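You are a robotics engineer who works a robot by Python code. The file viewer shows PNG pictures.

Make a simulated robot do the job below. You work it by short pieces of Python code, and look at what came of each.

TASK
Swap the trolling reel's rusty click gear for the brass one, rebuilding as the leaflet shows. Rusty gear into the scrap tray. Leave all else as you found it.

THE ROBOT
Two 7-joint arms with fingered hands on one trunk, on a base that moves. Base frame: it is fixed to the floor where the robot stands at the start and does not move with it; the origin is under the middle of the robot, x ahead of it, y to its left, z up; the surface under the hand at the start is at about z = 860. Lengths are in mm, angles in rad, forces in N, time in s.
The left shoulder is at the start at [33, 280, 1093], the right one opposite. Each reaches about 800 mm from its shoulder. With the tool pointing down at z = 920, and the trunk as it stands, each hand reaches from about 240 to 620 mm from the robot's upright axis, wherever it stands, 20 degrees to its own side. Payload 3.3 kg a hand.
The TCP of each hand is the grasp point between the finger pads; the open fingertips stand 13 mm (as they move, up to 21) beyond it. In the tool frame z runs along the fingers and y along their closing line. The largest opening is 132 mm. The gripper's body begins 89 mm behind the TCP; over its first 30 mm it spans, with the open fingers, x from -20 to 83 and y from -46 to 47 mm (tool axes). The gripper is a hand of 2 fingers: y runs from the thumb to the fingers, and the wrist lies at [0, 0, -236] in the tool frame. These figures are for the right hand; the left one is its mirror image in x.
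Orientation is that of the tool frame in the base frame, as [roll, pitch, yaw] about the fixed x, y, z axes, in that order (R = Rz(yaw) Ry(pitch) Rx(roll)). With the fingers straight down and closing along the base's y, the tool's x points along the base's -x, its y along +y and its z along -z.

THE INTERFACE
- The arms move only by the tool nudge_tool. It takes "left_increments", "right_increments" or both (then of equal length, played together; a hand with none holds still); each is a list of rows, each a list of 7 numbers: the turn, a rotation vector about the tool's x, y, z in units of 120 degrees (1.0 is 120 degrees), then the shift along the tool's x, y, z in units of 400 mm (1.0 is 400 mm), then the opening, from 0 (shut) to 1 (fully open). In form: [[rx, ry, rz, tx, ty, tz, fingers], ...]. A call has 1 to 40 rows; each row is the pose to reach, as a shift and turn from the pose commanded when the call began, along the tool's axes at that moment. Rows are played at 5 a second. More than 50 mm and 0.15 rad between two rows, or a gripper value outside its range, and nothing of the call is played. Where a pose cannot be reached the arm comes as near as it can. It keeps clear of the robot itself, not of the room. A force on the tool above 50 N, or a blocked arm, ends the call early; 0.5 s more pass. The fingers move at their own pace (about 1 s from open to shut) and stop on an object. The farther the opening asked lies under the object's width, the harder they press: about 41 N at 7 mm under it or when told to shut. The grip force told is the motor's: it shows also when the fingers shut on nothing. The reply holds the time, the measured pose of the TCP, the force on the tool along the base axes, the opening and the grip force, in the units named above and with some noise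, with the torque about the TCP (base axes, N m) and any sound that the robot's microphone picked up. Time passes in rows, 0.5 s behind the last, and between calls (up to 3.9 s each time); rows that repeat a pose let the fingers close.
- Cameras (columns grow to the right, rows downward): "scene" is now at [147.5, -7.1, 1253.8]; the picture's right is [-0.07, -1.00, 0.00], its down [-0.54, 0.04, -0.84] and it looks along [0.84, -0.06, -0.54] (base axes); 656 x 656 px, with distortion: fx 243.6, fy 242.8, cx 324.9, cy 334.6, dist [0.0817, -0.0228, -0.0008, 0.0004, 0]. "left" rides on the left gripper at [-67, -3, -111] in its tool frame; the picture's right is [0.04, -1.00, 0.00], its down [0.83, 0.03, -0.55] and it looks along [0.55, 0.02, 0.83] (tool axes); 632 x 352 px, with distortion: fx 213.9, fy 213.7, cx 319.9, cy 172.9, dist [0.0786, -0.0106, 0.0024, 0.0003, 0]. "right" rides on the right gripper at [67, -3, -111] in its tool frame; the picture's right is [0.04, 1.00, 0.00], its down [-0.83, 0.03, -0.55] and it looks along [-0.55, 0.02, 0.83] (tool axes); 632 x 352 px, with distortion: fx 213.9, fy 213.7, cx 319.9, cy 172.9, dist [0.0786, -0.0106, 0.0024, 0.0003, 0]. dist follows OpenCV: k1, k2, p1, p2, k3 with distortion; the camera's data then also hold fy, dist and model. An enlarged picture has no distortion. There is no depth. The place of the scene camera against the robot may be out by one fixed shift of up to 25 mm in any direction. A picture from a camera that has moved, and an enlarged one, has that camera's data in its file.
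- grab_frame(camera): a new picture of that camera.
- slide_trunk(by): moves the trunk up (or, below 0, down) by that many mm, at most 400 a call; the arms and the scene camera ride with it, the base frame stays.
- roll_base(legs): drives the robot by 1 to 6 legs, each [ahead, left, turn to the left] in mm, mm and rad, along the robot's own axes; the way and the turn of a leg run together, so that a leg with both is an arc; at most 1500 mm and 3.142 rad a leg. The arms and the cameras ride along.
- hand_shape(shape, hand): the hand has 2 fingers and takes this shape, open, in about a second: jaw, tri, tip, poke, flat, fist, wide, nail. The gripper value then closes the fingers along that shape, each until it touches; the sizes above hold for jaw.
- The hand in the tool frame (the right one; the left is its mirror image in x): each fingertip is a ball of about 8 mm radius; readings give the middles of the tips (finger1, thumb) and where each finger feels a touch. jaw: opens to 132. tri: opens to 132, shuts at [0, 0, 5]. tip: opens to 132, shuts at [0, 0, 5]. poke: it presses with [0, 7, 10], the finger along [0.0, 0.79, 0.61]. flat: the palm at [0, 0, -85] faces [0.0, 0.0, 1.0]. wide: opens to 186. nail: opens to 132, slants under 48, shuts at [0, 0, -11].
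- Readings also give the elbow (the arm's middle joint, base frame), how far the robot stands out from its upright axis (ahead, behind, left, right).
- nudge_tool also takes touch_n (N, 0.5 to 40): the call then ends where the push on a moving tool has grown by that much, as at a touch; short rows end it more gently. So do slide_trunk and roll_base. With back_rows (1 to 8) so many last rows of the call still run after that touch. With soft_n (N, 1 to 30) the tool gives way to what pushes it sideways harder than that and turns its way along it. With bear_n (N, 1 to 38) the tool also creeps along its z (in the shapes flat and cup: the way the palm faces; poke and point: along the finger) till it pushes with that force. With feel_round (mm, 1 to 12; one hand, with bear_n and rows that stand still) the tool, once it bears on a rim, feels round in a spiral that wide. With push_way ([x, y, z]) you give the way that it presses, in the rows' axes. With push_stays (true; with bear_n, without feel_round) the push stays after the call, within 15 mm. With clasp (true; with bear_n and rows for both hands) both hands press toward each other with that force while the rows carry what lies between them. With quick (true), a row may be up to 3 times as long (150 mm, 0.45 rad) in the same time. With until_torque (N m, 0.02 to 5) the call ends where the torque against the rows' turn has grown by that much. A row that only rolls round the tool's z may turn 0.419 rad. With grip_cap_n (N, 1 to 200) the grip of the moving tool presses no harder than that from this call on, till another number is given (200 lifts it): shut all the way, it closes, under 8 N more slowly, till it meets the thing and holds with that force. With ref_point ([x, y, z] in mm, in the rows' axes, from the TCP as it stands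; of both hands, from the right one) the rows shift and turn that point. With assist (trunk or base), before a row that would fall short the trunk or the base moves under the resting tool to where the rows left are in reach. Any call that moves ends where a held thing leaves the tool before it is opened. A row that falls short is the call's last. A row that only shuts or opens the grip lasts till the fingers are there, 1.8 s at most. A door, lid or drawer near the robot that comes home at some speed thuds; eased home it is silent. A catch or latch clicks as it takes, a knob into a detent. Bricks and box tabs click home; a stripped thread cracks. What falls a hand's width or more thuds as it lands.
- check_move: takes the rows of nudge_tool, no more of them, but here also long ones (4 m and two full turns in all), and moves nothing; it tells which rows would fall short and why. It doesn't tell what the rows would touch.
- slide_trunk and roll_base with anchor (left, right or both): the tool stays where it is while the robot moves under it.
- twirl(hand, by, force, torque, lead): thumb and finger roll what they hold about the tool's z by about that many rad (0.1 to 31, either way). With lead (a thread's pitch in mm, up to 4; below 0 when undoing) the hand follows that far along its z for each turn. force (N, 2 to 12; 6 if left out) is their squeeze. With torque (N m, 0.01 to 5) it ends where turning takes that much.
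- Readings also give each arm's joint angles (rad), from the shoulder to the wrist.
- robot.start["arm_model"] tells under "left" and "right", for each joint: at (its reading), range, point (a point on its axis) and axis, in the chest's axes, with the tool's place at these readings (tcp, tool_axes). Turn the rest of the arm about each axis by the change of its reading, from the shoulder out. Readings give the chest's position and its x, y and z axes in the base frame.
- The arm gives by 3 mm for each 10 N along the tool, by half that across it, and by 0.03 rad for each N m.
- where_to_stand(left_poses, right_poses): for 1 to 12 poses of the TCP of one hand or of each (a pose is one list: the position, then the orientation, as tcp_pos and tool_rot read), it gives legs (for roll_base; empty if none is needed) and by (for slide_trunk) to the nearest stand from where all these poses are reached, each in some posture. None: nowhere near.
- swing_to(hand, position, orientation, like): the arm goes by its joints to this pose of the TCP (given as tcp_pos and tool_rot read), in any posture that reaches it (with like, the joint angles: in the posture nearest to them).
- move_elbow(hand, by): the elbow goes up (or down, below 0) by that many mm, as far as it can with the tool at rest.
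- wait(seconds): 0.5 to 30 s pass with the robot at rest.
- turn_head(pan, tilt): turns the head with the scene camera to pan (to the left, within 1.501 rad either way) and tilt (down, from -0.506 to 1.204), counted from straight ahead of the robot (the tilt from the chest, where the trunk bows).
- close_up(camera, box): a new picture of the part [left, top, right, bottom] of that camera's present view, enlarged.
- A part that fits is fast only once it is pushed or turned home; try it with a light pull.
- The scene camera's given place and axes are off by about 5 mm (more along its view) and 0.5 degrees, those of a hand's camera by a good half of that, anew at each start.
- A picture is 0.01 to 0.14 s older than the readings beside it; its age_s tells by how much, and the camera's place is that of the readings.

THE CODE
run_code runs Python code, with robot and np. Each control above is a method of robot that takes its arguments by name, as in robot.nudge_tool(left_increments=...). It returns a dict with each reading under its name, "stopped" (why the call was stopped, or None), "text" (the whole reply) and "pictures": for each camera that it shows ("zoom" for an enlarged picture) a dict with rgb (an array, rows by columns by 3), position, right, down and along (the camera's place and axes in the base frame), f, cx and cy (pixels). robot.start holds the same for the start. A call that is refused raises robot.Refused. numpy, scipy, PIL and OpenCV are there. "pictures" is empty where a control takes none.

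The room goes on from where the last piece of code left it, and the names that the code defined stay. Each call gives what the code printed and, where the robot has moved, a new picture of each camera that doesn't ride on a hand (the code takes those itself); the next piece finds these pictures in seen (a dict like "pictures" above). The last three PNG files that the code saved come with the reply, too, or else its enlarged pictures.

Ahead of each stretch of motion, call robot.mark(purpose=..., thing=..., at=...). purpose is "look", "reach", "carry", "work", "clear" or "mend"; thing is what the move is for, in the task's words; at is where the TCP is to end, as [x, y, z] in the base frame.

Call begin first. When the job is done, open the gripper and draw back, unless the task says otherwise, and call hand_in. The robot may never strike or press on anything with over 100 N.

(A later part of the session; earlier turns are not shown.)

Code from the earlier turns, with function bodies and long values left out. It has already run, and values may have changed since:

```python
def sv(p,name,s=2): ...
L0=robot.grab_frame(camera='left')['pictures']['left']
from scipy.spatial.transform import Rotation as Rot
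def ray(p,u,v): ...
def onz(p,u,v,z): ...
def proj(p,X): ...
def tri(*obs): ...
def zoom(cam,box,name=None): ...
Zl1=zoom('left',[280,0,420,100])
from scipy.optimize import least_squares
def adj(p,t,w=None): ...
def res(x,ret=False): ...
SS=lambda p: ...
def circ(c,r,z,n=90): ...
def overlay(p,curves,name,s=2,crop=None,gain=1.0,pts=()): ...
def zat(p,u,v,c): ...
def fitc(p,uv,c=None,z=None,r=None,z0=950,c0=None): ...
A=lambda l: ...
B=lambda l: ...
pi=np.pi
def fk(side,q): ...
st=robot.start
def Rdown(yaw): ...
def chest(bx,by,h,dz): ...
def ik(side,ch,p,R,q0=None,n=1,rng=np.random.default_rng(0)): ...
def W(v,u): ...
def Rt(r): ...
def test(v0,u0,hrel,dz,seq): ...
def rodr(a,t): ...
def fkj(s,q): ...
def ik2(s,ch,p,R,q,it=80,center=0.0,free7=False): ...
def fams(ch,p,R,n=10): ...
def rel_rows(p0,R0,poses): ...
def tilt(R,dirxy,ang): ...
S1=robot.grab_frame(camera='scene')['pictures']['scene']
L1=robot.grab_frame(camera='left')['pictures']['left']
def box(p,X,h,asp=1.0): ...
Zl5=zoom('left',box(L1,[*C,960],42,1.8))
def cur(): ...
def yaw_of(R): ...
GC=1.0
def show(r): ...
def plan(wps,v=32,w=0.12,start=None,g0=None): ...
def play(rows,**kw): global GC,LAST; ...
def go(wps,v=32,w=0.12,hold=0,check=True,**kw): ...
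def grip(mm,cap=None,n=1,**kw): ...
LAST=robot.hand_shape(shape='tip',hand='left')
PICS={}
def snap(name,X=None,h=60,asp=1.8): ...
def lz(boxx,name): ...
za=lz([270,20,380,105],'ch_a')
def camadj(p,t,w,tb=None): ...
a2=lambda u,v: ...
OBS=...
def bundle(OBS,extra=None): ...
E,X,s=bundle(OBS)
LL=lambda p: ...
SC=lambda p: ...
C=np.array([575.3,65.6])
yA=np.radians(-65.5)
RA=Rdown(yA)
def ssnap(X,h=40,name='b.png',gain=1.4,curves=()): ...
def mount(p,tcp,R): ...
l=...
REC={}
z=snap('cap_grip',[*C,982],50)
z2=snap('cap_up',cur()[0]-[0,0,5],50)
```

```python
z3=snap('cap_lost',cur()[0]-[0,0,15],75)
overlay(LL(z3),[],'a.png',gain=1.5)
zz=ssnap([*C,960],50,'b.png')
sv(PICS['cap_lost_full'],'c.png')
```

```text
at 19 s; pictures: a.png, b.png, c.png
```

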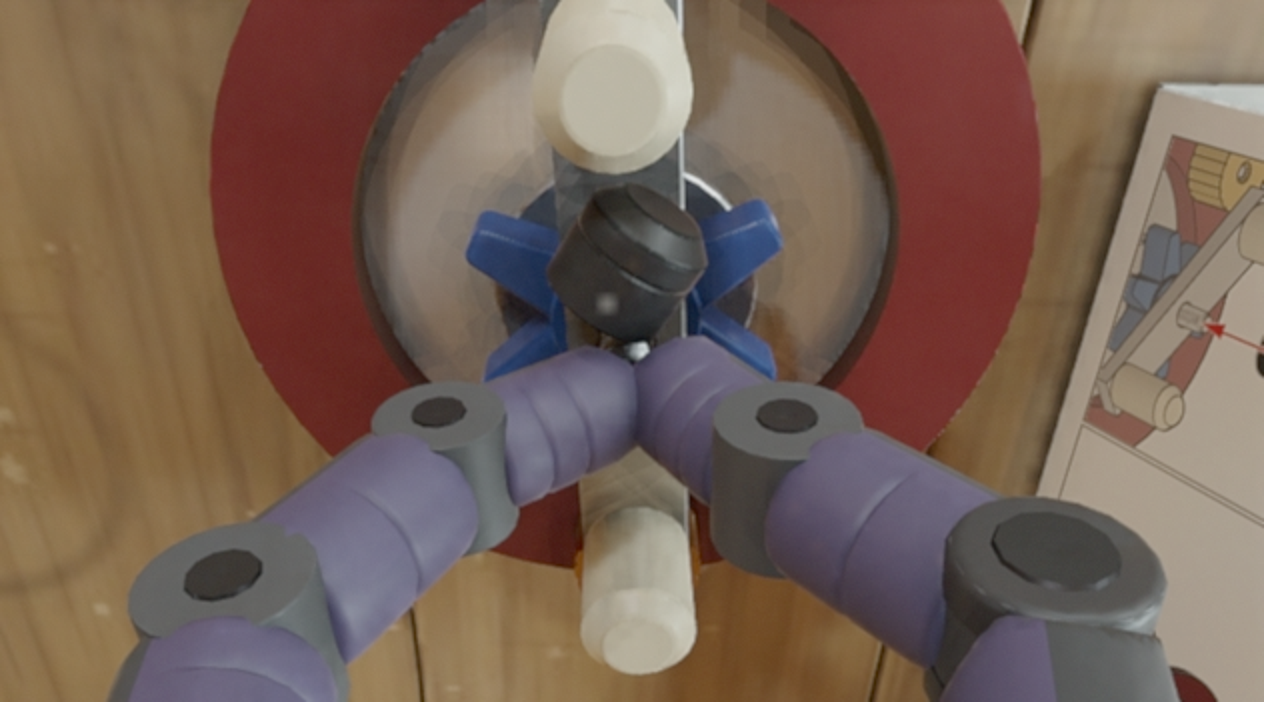

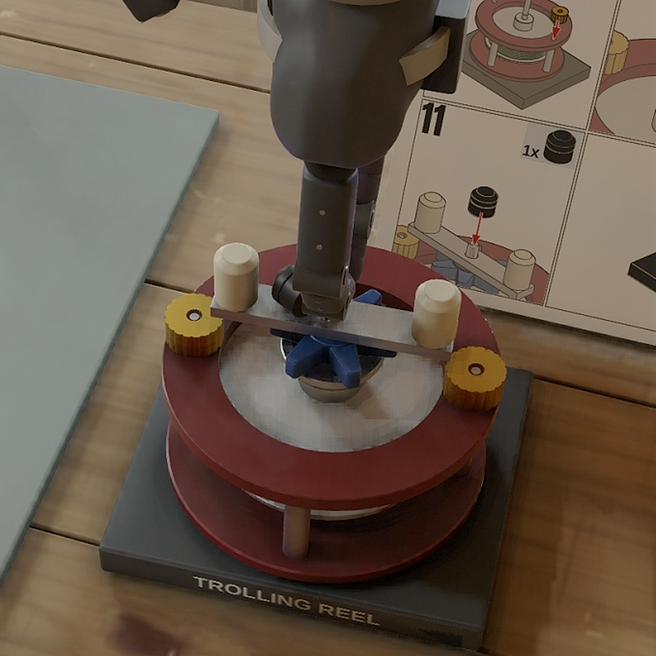

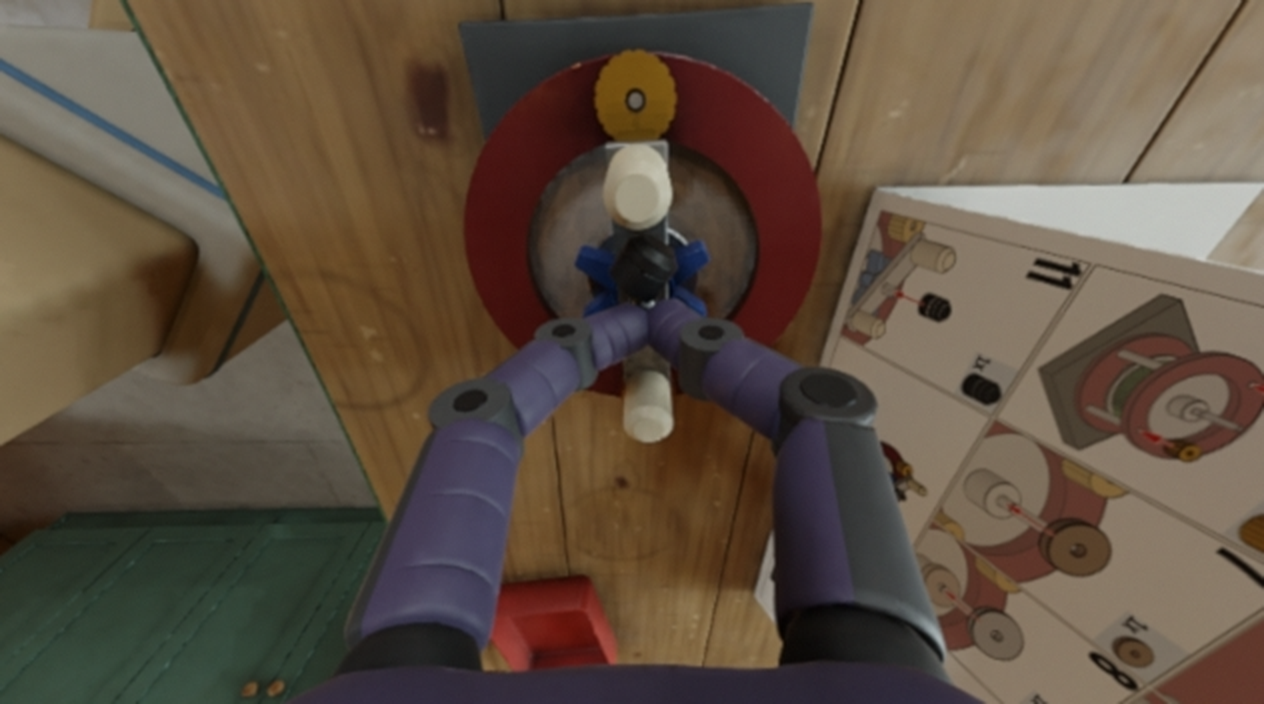

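```python
zg=PICS['cap_grip'];zp=PICS['cap_pre']
for z_,uv in ((zg,(630,426)),(zp,(649,424))):
    for zz_ in (989,991,993):
        Xc=onz(LL(z_),*a2(*uv),zz_);print(zz_,Xc,z_['R'].T@(Xc-z_['tcp']))
    print(mount(z_,z_['tcp'],z_['R'])[0])
zA=lz([285,100,365,170],'capside_l');overlay(zA,[],'a.png',gain=1.9)
u,v=proj(SC(S1),[569,79,982]);zS=zoom('scene',[u-14,v-14,u+14,v+14]);overlay(zS,[],'b.png',s=1,gain=2.0)
R1=robot.grab_frame(camera='right')['pictures']['right'];sv(R1,'c.png')
```

```text
989 [575.31  63.59 989.  ] [ 0.9   2.15 -2.61]
991 [574.83  64.78 991.  ] [-0.38  2.09 -4.61]
993 [574.34  65.97 993.  ] [-1.66  2.03 -6.61]
[ -66.09   -0.79 -109.06]
989 [576.9   64.86 989.  ] [ 0.72 -0.77 -2.4 ]
991 [576.41  66.06 991.  ] [-0.58 -0.84 -4.4 ]
993 [575.92  67.26 993.  ] [-1.88 -0.9  -6.39]
[ -68.07   -3.69 -109.82]
at 19 s; pictures: a.png, b.png, c.png
```

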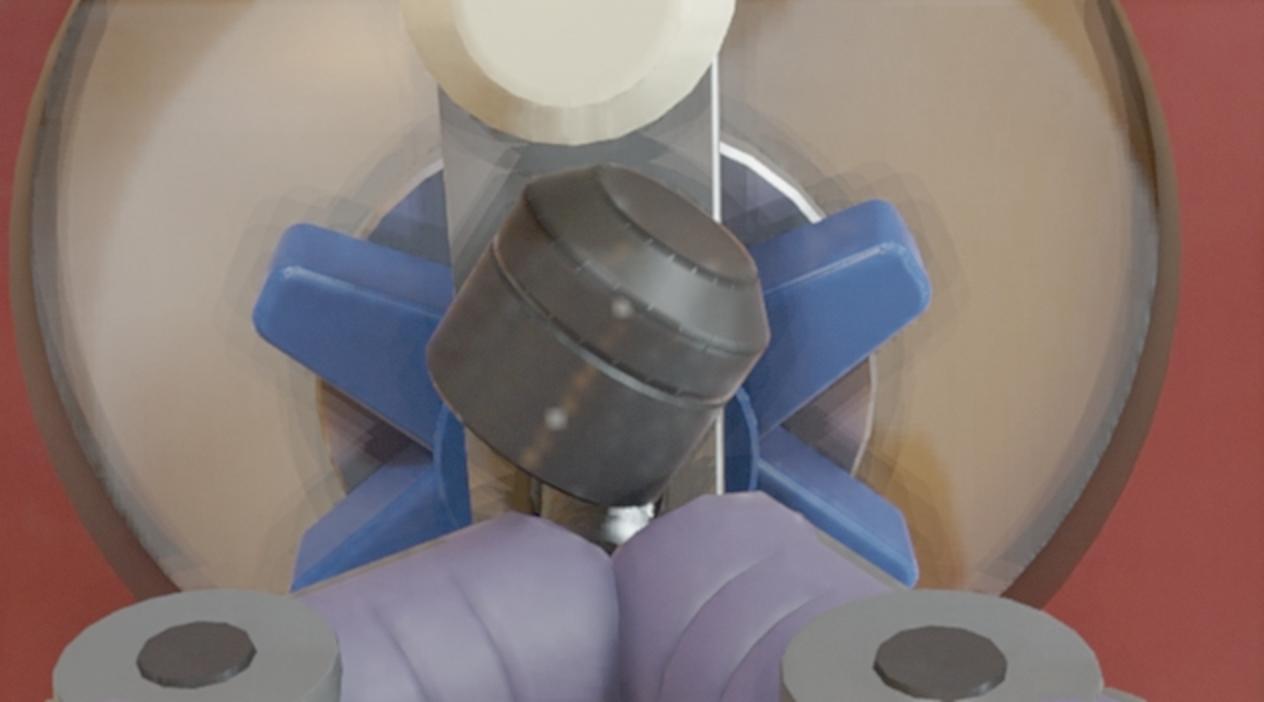

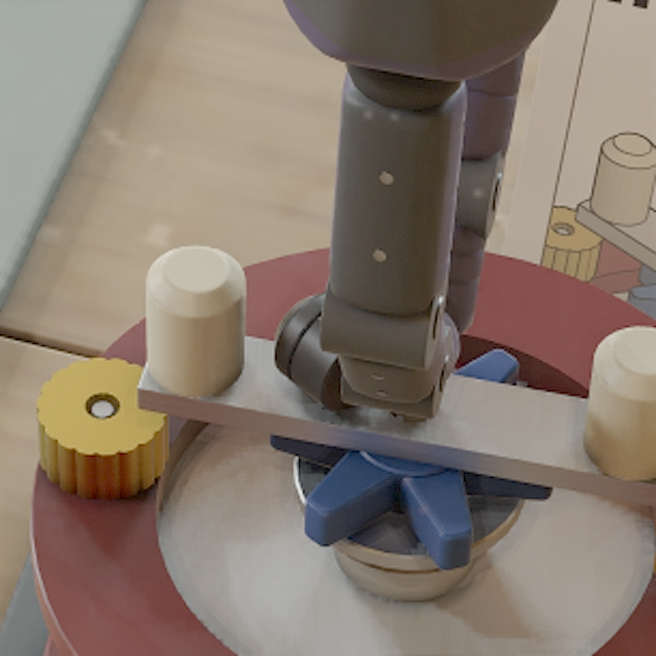

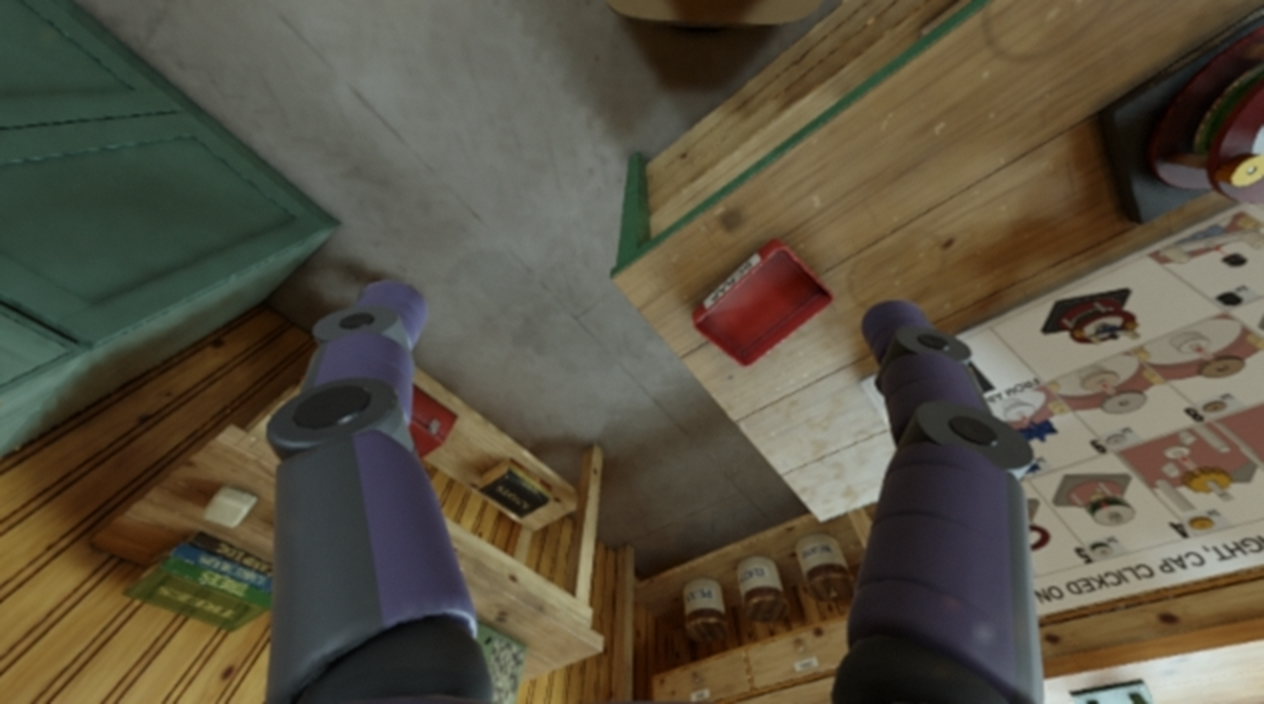

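```python
ms=[mount(L0,np.array(st['left_tcp_pos']),Rt(st['left_tool_rot'])),mount(L1,np.array([502.3,-129.3,1327.9]),Rt([-3.14,-0.001,2.814]))]+[mount(PICS[k],PICS[k]['tcp'],PICS[k]['R']) for k in ('cap_hover','cap_pre','cap_grip','cap_up','cap_lost')]
M0=Rot.from_matrix([m_[1] for m_ in ms]).mean().as_matrix()
for t,M in ms: print(t,Rot.from_matrix(M0.T@M).as_rotvec()*1000)
T0=np.array([-66.8,-3.0,-110.8])
def TF(p,El=None):
    El=El or E['l'];q=dict(p);q['position']=T0.copy();q['right'],q['down'],q['along']=M0.T
    return camadj(q,*El)
for k,uv in (('cap_pre',(649,424)),('cap_grip',(630,426))):
    print(k,[onz(TF(PICS[k]),*a2(*uv),zz_) for zz_ in (-2.5,-4.5,-6.5)])
# cap circles in grip picture
pg=TF(PICS['cap_grip'])
print('top',fitc(pg,A([(559,426),(701,426),(630,366),(630,486)]),z=-4.5))
print('sh',fitc(pg,A([(528,400),(733,400),(630,320),(560,345),(700,345)]),c=[-.3,-.5],z0=-1))
print('groove',fitc(pg,A([(545,335),(630,295),(580,307),(680,307),(715,333)]),c=[-.3,-.5],r=8.9,z0=3))
print('bottom',fitc(pg,A([(630,250),(580,262),(680,262)]),c=[-.3,-.5],r=8.9,z0=3))
```

```text
[ -66.48   -2.88 -111.34] [ 0.83  2.2  -0.8 ]
[ -67.14   -3.83 -109.16] [-1.88 -1.81 -1.33]
[ -67.9    -2.58 -110.57] [-2.38  0.12 -0.25]
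[ -68.07   -3.69 -109.82] [0.12 1.28 0.71]
[ -66.09   -0.79 -109.06] [-0.26 -0.53  1.04]
[ -66.64   -0.06 -110.47] [ 1.79 -0.63  0.31]
[ -66.64   -0.06 -110.47] [ 1.79 -0.63  0.31]
cap_pre [array([ 2.57,  0.11, -2.5 ]), array([ 1.27,  0.04, -4.5 ]), array([-0.03, -0.02, -6.5 ])]
cap_grip [array([ 1.33, -0.07, -2.5 ]), array([ 0.05, -0.13, -4.5 ]), array([-1.22, -0.19, -6.5 ])]
top (array([ 0.21, -0.12]), -4.5, 6.09, 0.01)
sh (array([-0.3, -0.5]), -2.8, 8.89, 0.25)
groove (array([-0.3, -0.5]), 1.9, 8.9, 0.2)
bottom (array([-0.3, -0.5]), 10.7, 8.9, 0.16)
at 19 s; pictures: none, as the robot has not moved
```

```python
pu=TF(PICS['cap_up'])
for uv in [(630,322),(633,383),(635,445)]: print(uv,onz(pu,*a2(*uv),3.1))
pa=TF(zA)
def circ3(c,a,r,n=120):
    a=a/np.linalg.norm(a);e1=np.cross(a,[0.1,0.9,0.3]);e1/=np.linalg.norm(e1);e2=np.cross(a,e1);t=np.linspace(0,2*pi,n)[:,None]
    return c+r*(np.cos(t)*e1+np.sin(t)*e2)
def dcurve(uv,pts):
    a,b=uv[:-1],uv[1:];d=b-a;out=[]
    for q in pts:
        t=np.clip(((q-a)*d).sum(1)/((d*d).sum(1)+1e-12),0,1);out.append(np.linalg.norm(a+t[:,None]*d-q,axis=1).min())
    return out
capobs=[(0,6.1,A([(601,180),(615,208),(650,240),(700,272),(745,285),(757,268),(735,230),(690,192),(635,168)])),
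(2.9,9.0,A([(527,187),(540,225),(580,270),(650,325),(720,350),(765,342)])),
(7.0,9.0,A([(497,243),(520,290),(560,335),(620,378),(680,398),(722,403)])),
(15.8,9.0,A([(428,350),(440,400),(480,440),(540,480),(600,502),(650,500)]))]
def capcurves(x):
    a=np.array([-np.cos(x[3])*np.cos(x[4]),np.sin(x[3])*np.cos(x[4]),-np.sin(x[4])])
    return a,[circ3(x[:3]-a*d,a,r) for d,r,_ in capobs]
def f(x):
    a,cs=capcurves(x);return np.concatenate([dcurve(proj(pa,c),o[2]) for c,o in zip(cs,capobs)])
s=least_squares(f,[-20,-4,14,-.5,0.0],x_scale=[1,1,1,.05,.05]);a,cs=capcurves(s.x)
print(s.x,np.degrees(s.x[3:]),a,np.sqrt(np.mean(s.fun**2)),'bottom centre',s.x[:3]-15.8*a)
overlay(pa,cs,'a.png',gain=1.9)
p,R=cur();print(p, 'lowest/hi',[(p+(R@c.T).T)[:,2].min() for c in cs])
overlay(SC(zS),[p+(R@c.T).T for c in cs]+[circ(X['knobL'],5.6,997),circ(X['nutL'],12.5,955.5)],'b.png',s=2,gain=2)
```

```text
(630, 322) [-5.81 -2.7   3.1 ]
(633, 383) [ 0.43 -2.77  3.1 ]
(635, 445) [ 7.1  -2.75  3.1 ]
[-21.63  -7.12  16.32  -0.59   0.05] [-34.05   3.  ] [-0.83 -0.56 -0.05] 1.2184511403651235 bottom centre [-8.55  1.72 17.14]
[576.6  66.1 998. ] lowest/hi [np.float64(975.6114615259374), np.float64(972.557814440942), np.float64(972.333715464714), np.float64(971.8527225401272)]
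at 19 s; pictures: a.png, b.png
```

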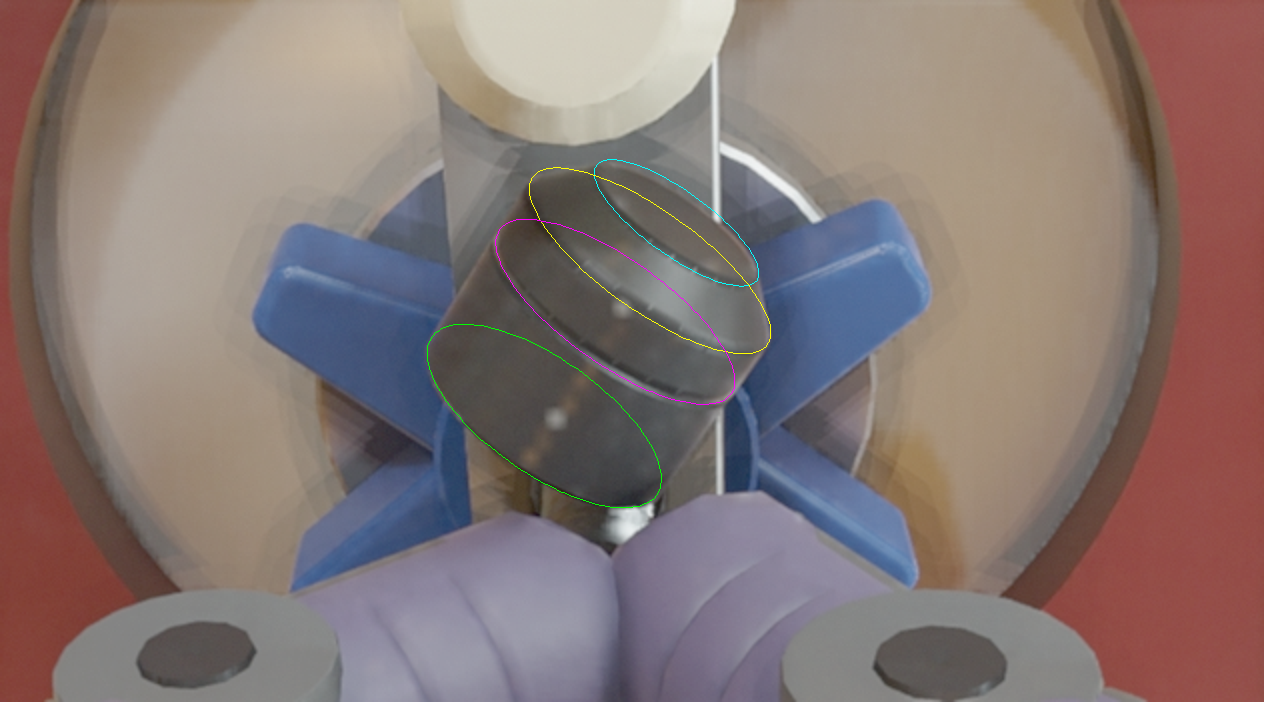

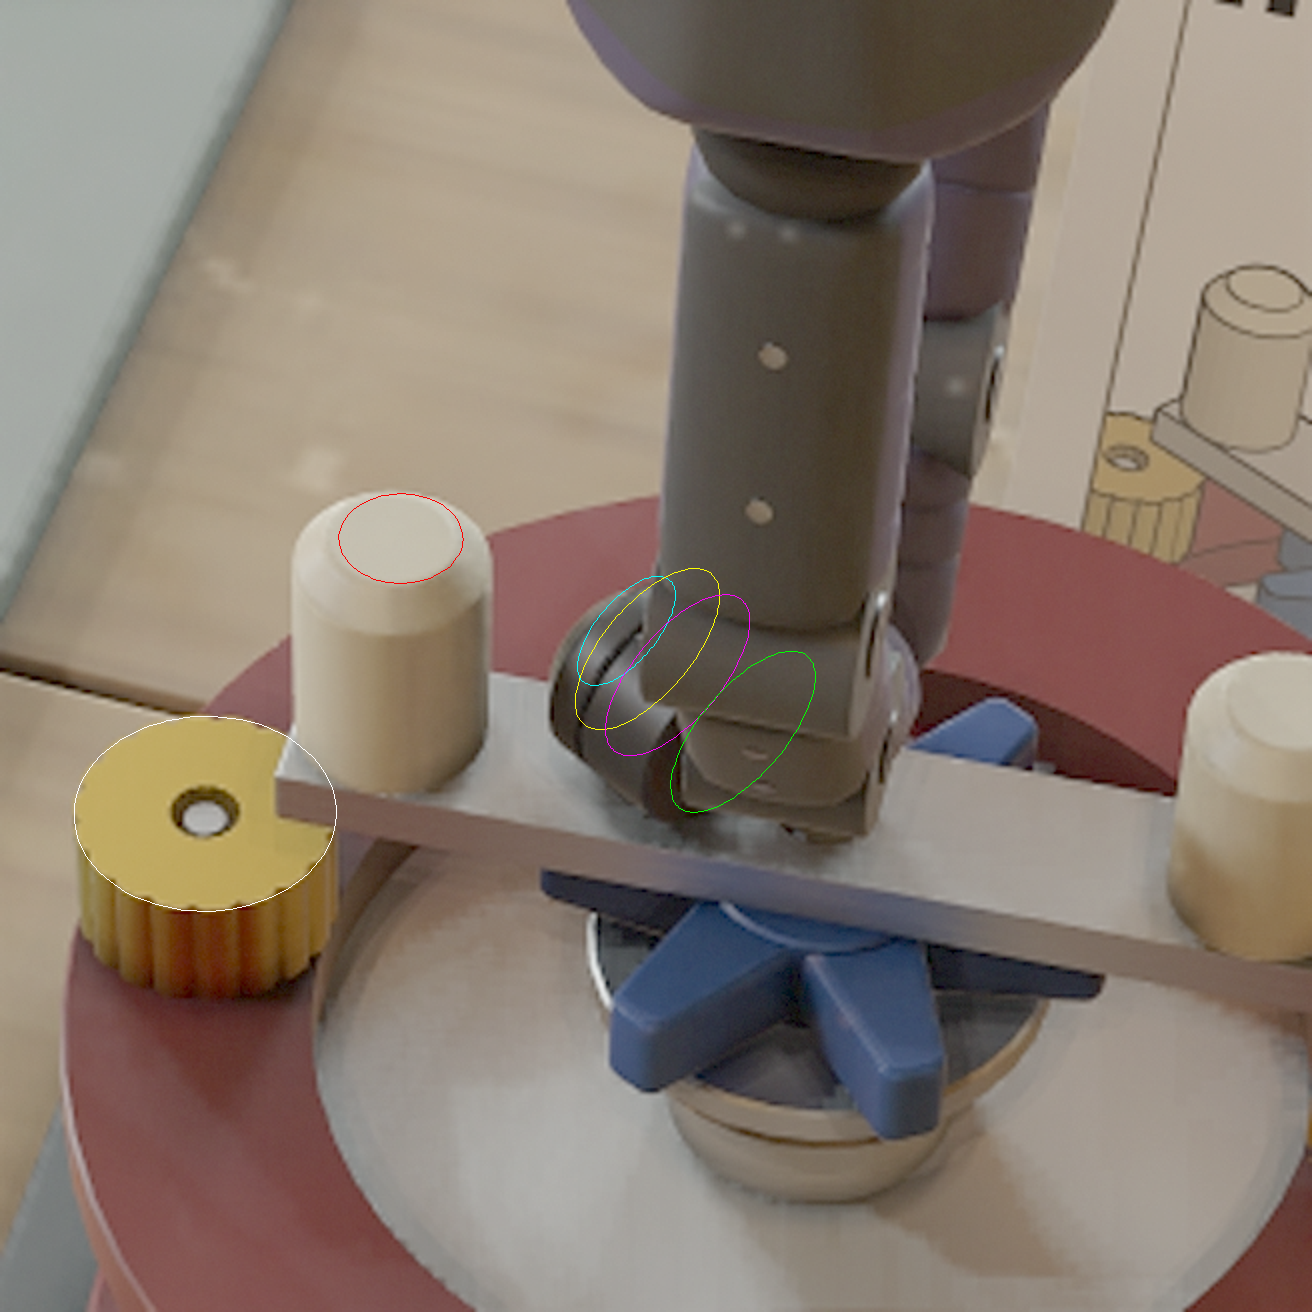

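```python
def meas(): return np.array(LAST['left_tcp_pos'],float),Rt(LAST['left_tool_rot'])
CMD=list(meas());LOG=[]
def cur(): return CMD[0].copy(),CMD[1].copy()
def sync(r,blend=0.3):
    global LAST
    LAST=r;p,R=meas()
    e=p-CMD[0];w=Rot.from_matrix(R@CMD[1].T).as_rotvec()
    CMD[0]=CMD[0]+blend*e;CMD[1]=Rot.from_rotvec(blend*w).as_matrix()@CMD[1]
    return e,w
def play(rows,blend=0.3,**kw):
    global LAST,GC
    r=robot.nudge_tool(left_increments=rows,**kw);GC=rows[-1][6]
    l=np.array(rows[-1]);CMD[0]=CMD[0]+CMD[1]@l[3:6]*400;CMD[1]=CMD[1]@Rot.from_rotvec(l[:3]*2*pi/3).as_matrix()
    free=r['stopped'] is None and not any(k in kw for k in('bear_n','soft_n'))
    F=np.linalg.norm(r['left_wrist_force'])
    e,w=sync(r,(blend if F<3 else 0) if free else 1.0)
    show(r);print('   meas-cmd',e,w*1000);LOG.append(r)
    return r
def toW(t,pose=None):
    p,R=pose or cur();return p+R@np.array(t,float)
def WF(p,pose=None):
    """hand picture posed by the tracked tool pose"""
    q=TF(p);pp,R=pose or (p['tcp'],p['R']);q['position']=pp+R@q['position']
    for k in('right','down','along'): q[k]=R@q[k]
    return q
def snap(name,t=(0,0,5),h=50,asp=1.8,Xw=None):
    pp,R=cur()
    if Xw is not None: t=R.T@(np.array(Xw)-pp)
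    z=zoom('left',box(TF(L0),t,h,asp));z['tcp'],z['R']=pp,R;PICS[name]=z
    return z
capc=toW(s.x[:3]-9.2*a); capa=cur()[1]@a
print(capc,capa)
yC=np.arctan2(-capa[1],-capa[0]);print(np.degrees(yC))
robot.mark(purpose='mend',thing="reel's cap",at=[*map(float,capc[:2]),987])
p,R=cur();GC=0
go([(p+[0,0,9],R,10,4),([*capc[:2],1008],Rdown(yC),27)],v=7,w=0.1,grip_cap_n=5)
z=snap('cap2_hover',Xw=capc,h=40)
overlay(WF(z),[pp_ for pp_ in [toW([0,0,0],(p,R))+(R@c.T).T for c in cs]],'a.png',gain=1.8)
zz=ssnap([*C,980],25,'b.png',gain=1.8)
```

```text
[572.67  79.69 981.2 ] [0.17 0.98 0.05]
-99.526778505368
  clock 21.1 | tcp_pos [571.1, 79.1, 1007.7] | tool_rot [3.141, 0.0, -1.734] | wrist_force [-0.4, 0.5, 0.1] | moment [-0.01, -0.01, 0.01] | gripper_width 27.4 | finger_force 0.0 | fingertips [[0.4, 21.6, 5.0], [0.3, -22.5, 4.9]] | joint angles [1.963, 1.087, -2.239, 1.836, -1.215, 0.084, -0.703] | STOP None
   >> left joints allow a turn about the tool's z of: [2.269, -3.665]
   meas-cmd [-1.57 -0.59 -0.3 ] [0.1  0.58 3.07]
at 21 s; pictures: scene, a.png, b.png
```

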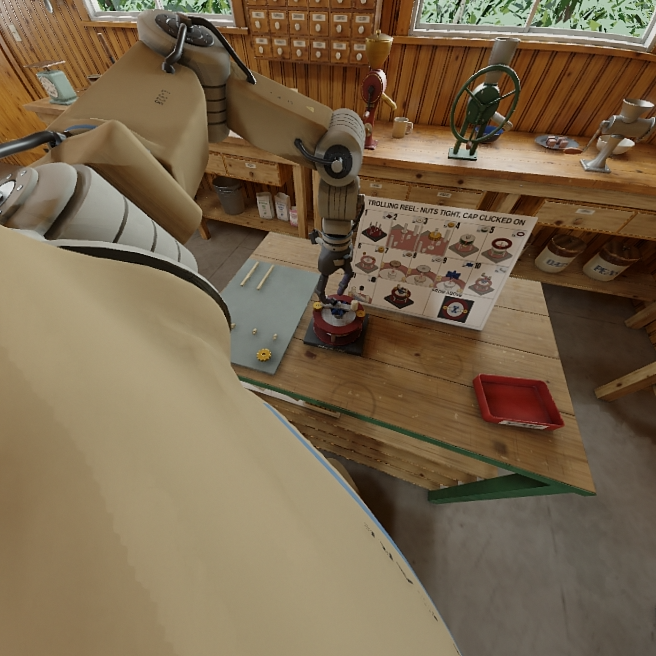

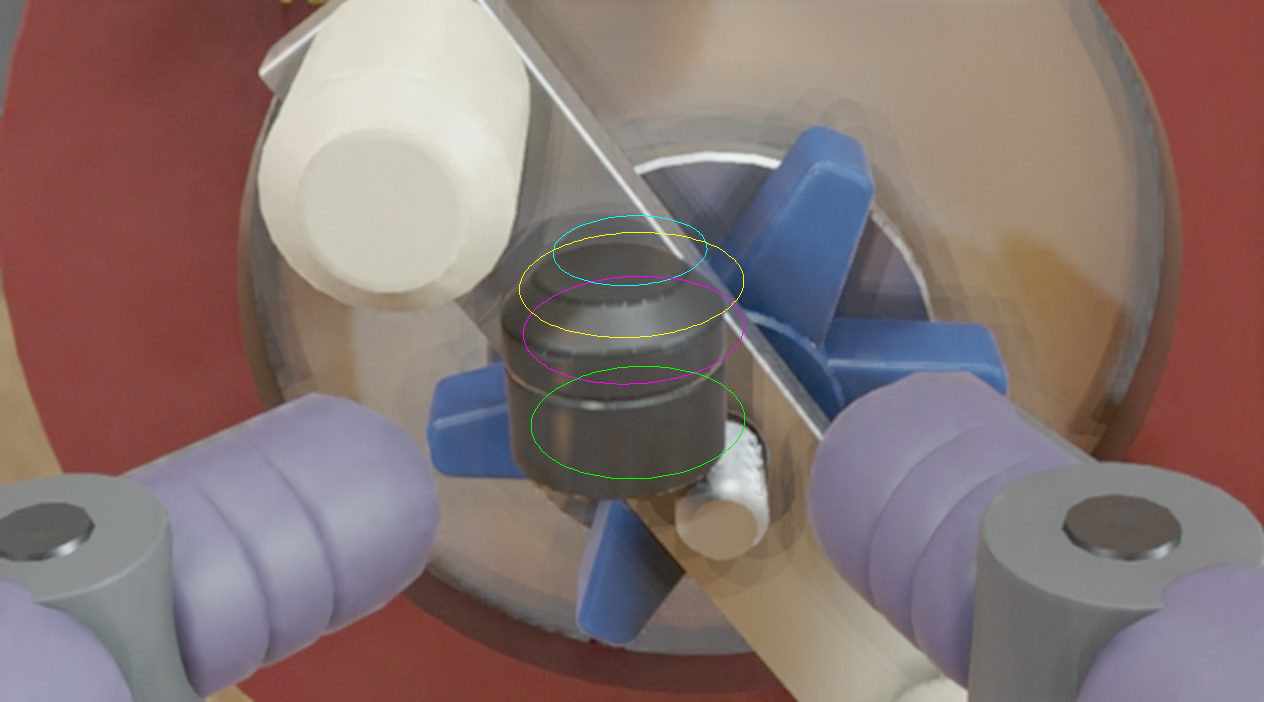

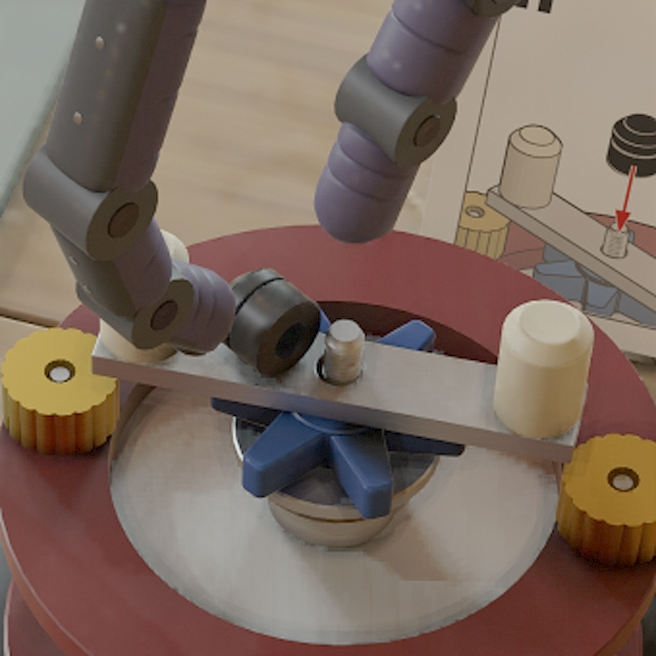

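```python
z=PICS['cap2_hover'];pa=TF(z)
capobs=[(0,6.1,A([(533,275),(560,296),(610,304),(660,298),(686,275),(660,252),(610,243),(560,252)])),
(2.9,9.0,A([(502,315),(520,338),(570,351),(620,352),(680,345),(720,318)])),
(7.0,9.0,A([(507,365),(540,392),(615,403),(680,393),(722,365)])),
(15.8,9.0,A([(513,455),(545,485),(615,499),(680,489),(722,455)]))]
s=least_squares(f,[-9,0,26,0,0.0],x_scale=[1,1,1,.05,.05]);a,cs=capcurves(s.x)
print(s.x,np.degrees(s.x[3:]),np.sqrt(np.mean(s.fun**2)))
capt=s.x[:3]-9.2*a;print('grip point in tool',capt,toW(capt))
print('shaft top',zat(WF(z),*a2(722,530),C), onz(WF(z),*a2(722,530),985),onz(WF(z),*a2(722,530),987))
print('shaft top scene',zat(SC(zz),344,330,C))
print('knob',onz(TF(z),*a2(380,210),1007.9-997),onz(WF(z),*a2(380,210),997))
overlay(pa,cs,'a.png',gain=1.8)
```

```text
[-7.1   1.08 26.99 -0.02 -0.01] [-0.97 -0.75] 0.746366296017124
grip point in tool [ 2.1   1.23 26.87] [570.64  77.65 981.04]
shaft top [577.13  65.38 987.98] [576.91  63.55 985.  ] [577.06  64.78 987.  ]
shaft top scene [575.36  65.51 984.33]
knob [-19.64  16.49  10.9 ] [559.17 101.6  997.  ]
at 21 s; pictures: a.png
```

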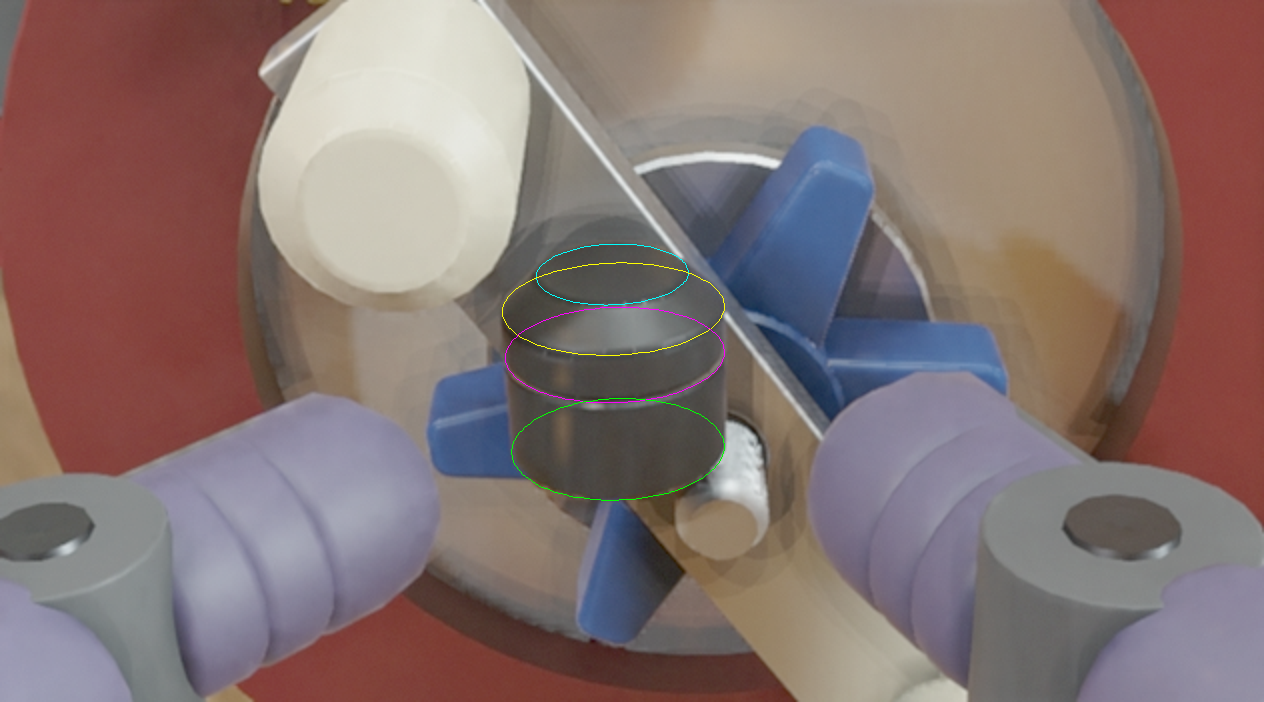

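```python
tg=toW([1.8,1.6,22.2]);p,R=cur()
go([(toW([1.8,1.6,8]),R,27,3),(tg,R,25)],v=7,touch_n=5)
z=snap('cap2_pre',h=35);pa=TF(z)
overlay(pa,[c-[1.8,1.6,22.2] for c in cs],'a.png',gain=1.8,pts=LAST['left_fingertips'])
zz=ssnap([*C,980],25,'b.png',gain=1.8)
```

```text
clock 22.6 | tcp_pos [568.8, 77.8, 984.3] | tool_rot [-3.139, 0.001, -1.734] | wrist_force [-0.2, -0.6, 1.0] | moment [0.02, -0.03, 0.0] | gripper_width 25.4 | finger_force 0.1 | fingertips [[0.1, 19.8, 4.6], [-0.1, -20.6, 4.6]] | joint angles [1.892, 1.073, -2.243, 1.819, -1.154, 0.047, -0.702] | STOP None
   >> left joints allow a turn about the tool's z of: [2.269, -3.665]
   meas-cmd [-1.52 -0.2  -1.41] [ 0.53 -2.9   2.15]
at 23 s; pictures: scene, a.png, b.png
```

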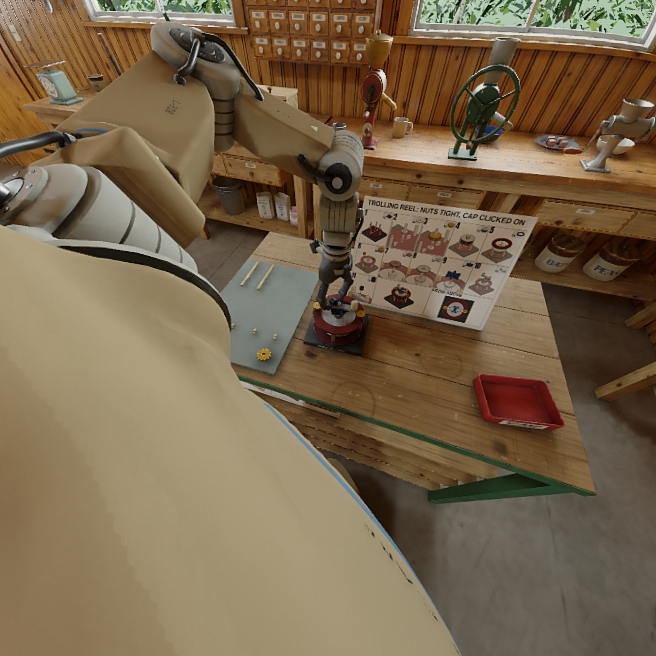

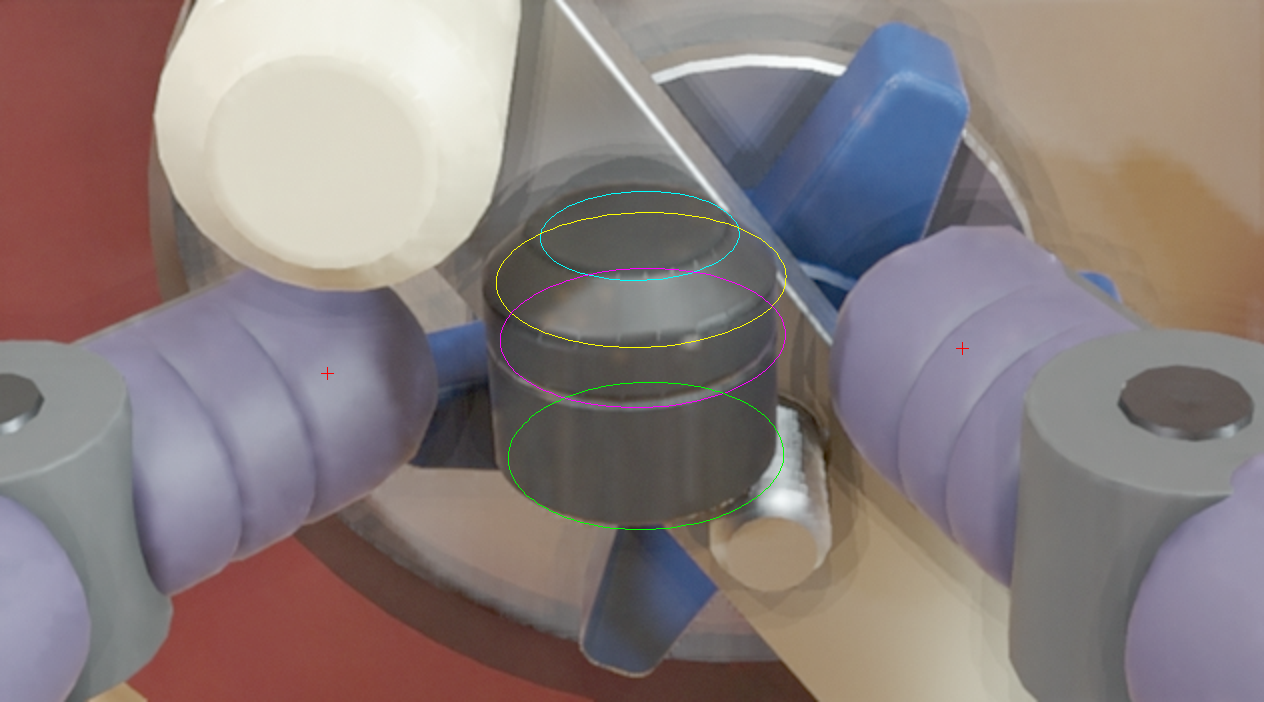

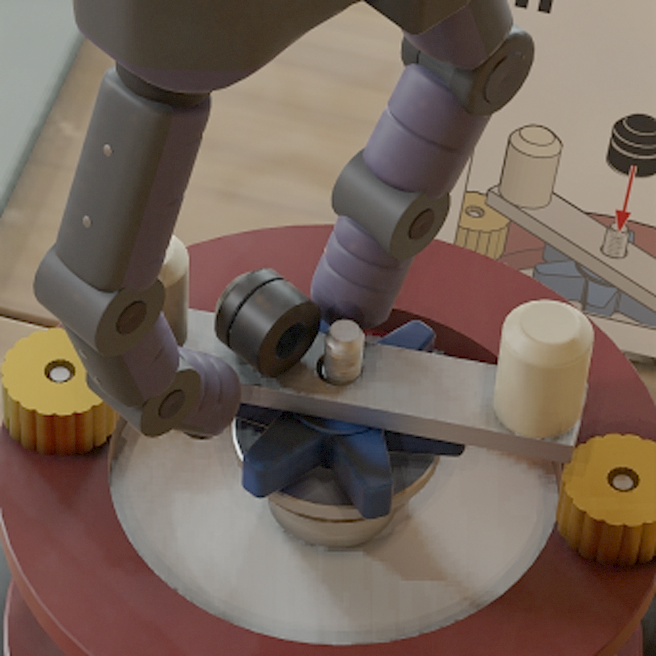

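```python
capobs=[(0,6.1,A([(524,240),(560,268),(625,277),(690,266),(728,235),(690,195),(625,183),(560,198)])),
(2.9,9.0,A([(484,285),(510,320),(570,343),(630,345),(700,335),(770,290)])),
(7.0,9.0,A([(490,355),(540,392),(625,406),(720,385),(775,345)])),
(15.8,9.0,A([(497,465),(545,508),(630,527),(720,510),(773,460)]))]
s=least_squares(f,[-9,0,4,0,0.0],x_scale=[1,1,1,.05,.05]);a,cs=capcurves(s.x)
print(s.x,np.degrees(s.x[3:]),np.sqrt(np.mean(s.fun**2)),'grip pt',s.x[:3]-9.2*a)
Pm=meas();ps=SC(zz)
def ball(p,c,r): return circ3(c,c-p['position'],r)
overlay(ps,[Pm[0]+(Pm[1]@c.T).T for c in cs]+[ball(ps,toW(t,Pm),8) for t in LAST['left_fingertips']]+[circ(C,4,985)],'b.png',gain=1.8,s=3,crop=[100,180,480,500])
```

```text
[-9.91  0.18  3.49 -0.01  0.01] [-0.55  0.45] 0.7349533217778661 grip pt [-0.71  0.27  3.56]
at 23 s; pictures: b.png
```

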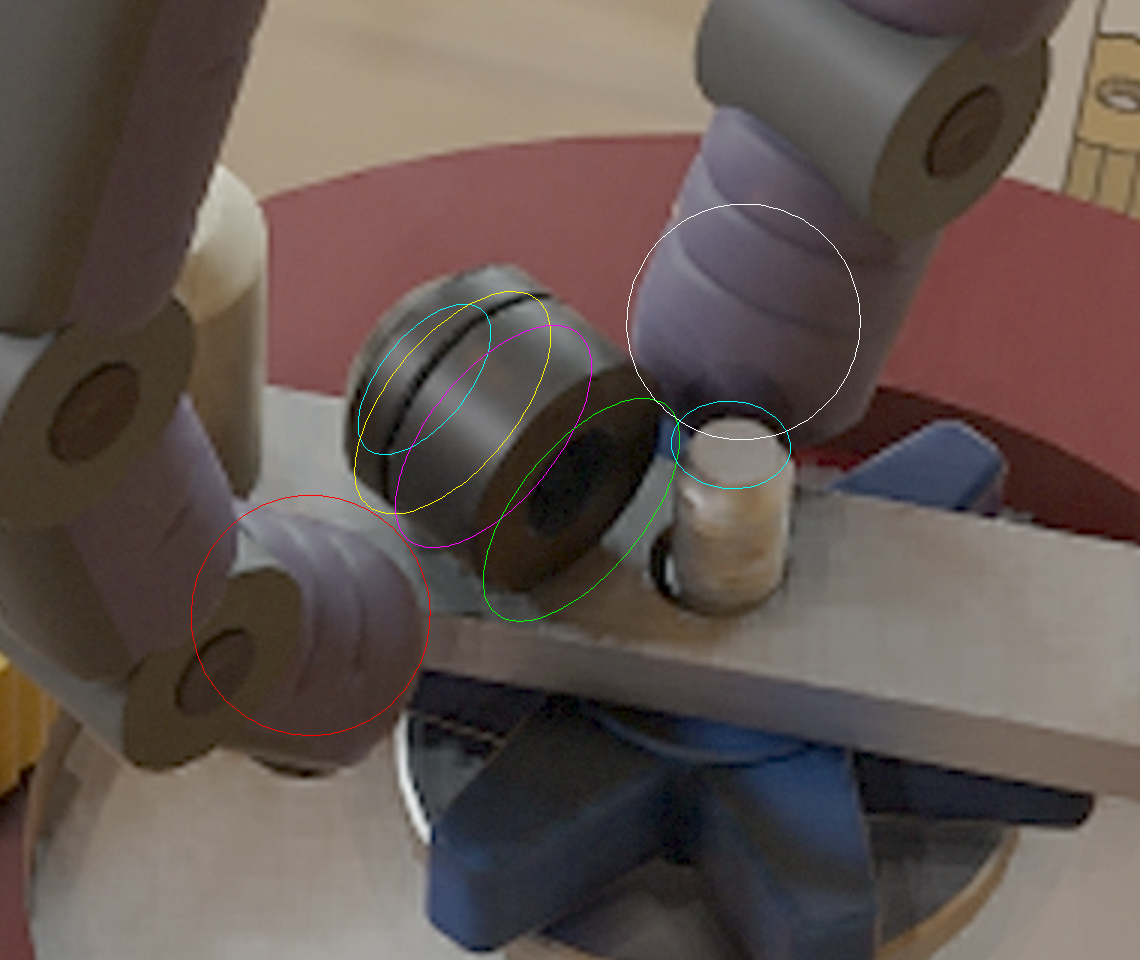

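```python
def NP(p,tcp,R,wt=0.6):
    """nominal-mount picture posed by a blend of the tool reading and the picture's own pose"""
    q=dict(p);Mg=np.array([p['right'],p['down'],p['along']]).T
    Mq=Rot.from_matrix([R@M0,Mg]).mean(weights=[wt,1-wt]).as_matrix()
    q['position']=wt*(np.array(tcp)+R@T0)+(1-wt)*np.array(p['position']);q['right'],q['down'],q['along']=Mq.T
    return q
rd=lambda r:(np.array(r['left_tcp_pos'],float),Rt(r['left_tool_rot']))
h1=(za['tcp'],za['R']);h2=(PICS['cap_pre']['tcp'],PICS['cap_pre']['R']);h3=(zA['tcp'],zA['R']);h4=rd(LOG[0]);h5=rd(LOG[1])
print('given cam vs reading',mount(PICS['cap2_hover'],*h4)[0],mount(PICS['cap2_pre'],*h5)[0])
O2=[]
for c,p_,n,uv in OBS:
    if c=='l':
        if p_ is Zl1: p_=NP(p_,*rd(st))
        elif p_ is Zl5: p_=NP(p_,np.array([502.35,-129.3,1327.6]),Rt([-3.14,-0.002,2.814]))
        else: p_=NP(p_,*h1)
    O2.append((c,p_,n,uv))
zc2=lz([240,20,400,200],'cap2_wide');overlay(zc2,[],'a.png',gain=1.5)
O2+=[('l',NP(PICS['cap_pre'],*h2),'cap',a2(649,424)),
('l',NP(PICS['cap_lost'],*h3),'knobL',a2(612,100)),('l',NP(PICS['cap_lost'],*h3),'knobR',a2(639,645)),
('l',NP(PICS['cap2_hover'],*h4),'knobL',a2(380,210)),('l',NP(PICS['cap2_hover'],*h4),'shaft',a2(721,529)),
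('l',NP(PICS['cap2_pre'],*h5),'knobL',a2(320,161)),('l',NP(PICS['cap2_pre'],*h5),'shaft',a2(773,553)),
('s1',zz,'shaft',(344.5,330.3)),('s1',zz,'nutL',(60,371)),('s1',zz,'nutR',(622.5,479.5)),('s1',zz,'knobR',(549,322)),
('s1',zz,'capb',(290.3,340.3)),('l',NP(PICS['cap2_pre'],*h5),'capb',tuple(proj(pa,s.x[:3]-15.8*a)))]
import inspect
def bundle2(OBS,extra=None,sp=0.55):
    names=sorted({o[2] for o in OBS});cams=['l','r','s0','s1'];poses={}
    key=lambda p:tuple(np.round(p['position'],1))
    for o in OBS: poses.setdefault(key(o[1]),len(poses))
    X0=[tri(*[(o[1],*o[3]) for o in OBS if o[2]==n])[0] for n in names];nP=len(poses)
    def un(x):
        return {c:(x[6*i:6*i+3],x[6*i+3:6*i+6]) for i,c in enumerate(cams)},x[24:24+6*nP].reshape(-1,6),dict(zip(names,x[24+6*nP:].reshape(-1,3)))
    def f(x):
        E,PP,X=un(x);out=[]
        for c,p,n,uv in OBS:
            pe=PP[poses[key(p)]]
            out+=list((proj(camadj(p,E[c][0]+pe[:3],E[c][1]+pe[3:]),X[n])-uv)/1.0)
        for c in cams: out+=list(E[c][0]/(2 if c in'lr' else 15))+list(E[c][1]/(0.004 if c in 'lr' else 0.008))
        out+=list((E['s0'][1]-E['s1'][1])/0.003)
        out+=list((PP[:,:3]/sp).ravel())+list((PP[:,3:]/0.0015).ravel())
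        out+=[(X['nutL'][2]-X['nutR'][2])/.2,(X['knobL'][2]-X['knobR'][2])/.4,(X['stud1'][2]-X['stud2'][2])/.1,(X['bFL'][2]-X['bBL'][2])/.3,(X['bFL'][2]-X['bFR'][2])/.3]
        out+=list(((X['nutL']+X['nutR'])/2-X['shaft'])[:2]/.2)+list((X['shaft']-X['cap'])[:2]/.3)+list(((X['knobL']+X['knobR'])/2-X['cap'])[:2]/.8)
        if extra: out+=extra(E,X)
        return np.array(out)
    x0=np.r_[np.zeros(24+6*nP),np.ravel(X0)]
    s=least_squares(f,x0,x_scale=np.r_[[1,1,1,.002,.002,.002]*(4+nP),np.ones(3*len(names))],loss='soft_l1',f_scale=2)
    E,PP,X=un(s.x);cov=np.sqrt(np.diag(np.linalg.inv(s.jac.T@s.jac)))
    print('cost',s.cost,len(s.fun)-len(x0))
    for c in cams: print(c,E[c][0],E[c][1]*1000)
    print('sd l',cov[:3],cov[3:6]*1000)
    for i,n in enumerate(names): print(n,X[n],cov[24+6*nP+3*i:24+6*nP+3*i+3])
    return E,X,{k:PP[i] for k,i in poses.items()}
def extra(E_,X_):
    return [(X_['shaft'][2]-987)/1.0]+list((proj(TF(PICS['cap_up'],E_['l']),[0.05,-3.0,3.1])-a2(633,383))/3)
E2,X2,PP2=bundle2(O2,extra)
```

```text
given cam vs reading [ -68.04   -2.01 -109.7 ] [ -66.54   -2.42 -110.33]
cost 39.047333115088655 80
l [ 0.63 -1.24 -4.73] [-0.02 -4.09 -3.3 ]
r [ 0.22 -0.21  1.  ] [ 1.25 -0.9   0.76]
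s0 [ 7.23 -6.22 11.97] [  3.01   4.9  -11.48]
s1 [14.73 -3.61  4.42] [ 3.6   3.83 -8.95]
sd l [0.62 0.58 0.95] [2.39 2.57 2.48]
bBL [607.55 173.36 879.86] [0.84 0.6  1.18]
bFL [473.98 112.09 879.83] [0.6  0.6  1.16]
bFR [545.02 -41.51 879.74] [0.8  0.77 1.15]
cap [575.73  66.39 993.26] [0.48 0.54 0.88]
capb [568.57  74.2  984.17] [0.48 0.54 0.84]
gear [369.42 162.1  885.86] [0.66 0.7  1.33]
knobL [558.64 103.74 999.44] [0.47 0.51 0.83]
knobR [592.76  29.35 999.43] [0.51 0.6  0.83]
nutL [550.78 120.76 957.9 ] [0.47 0.48 0.88]
nutR [600.88  11.6  957.97] [0.58 0.63 0.89]
shaft [575.84  66.13 986.69] [0.47 0.53 0.8 ]
stud1 [434.83 188.54 879.45] [0.63 0.71 1.36]
stud2 [410.48 249.1  879.45] [0.64 0.85 1.36]
at 23 s; pictures: a.png
```

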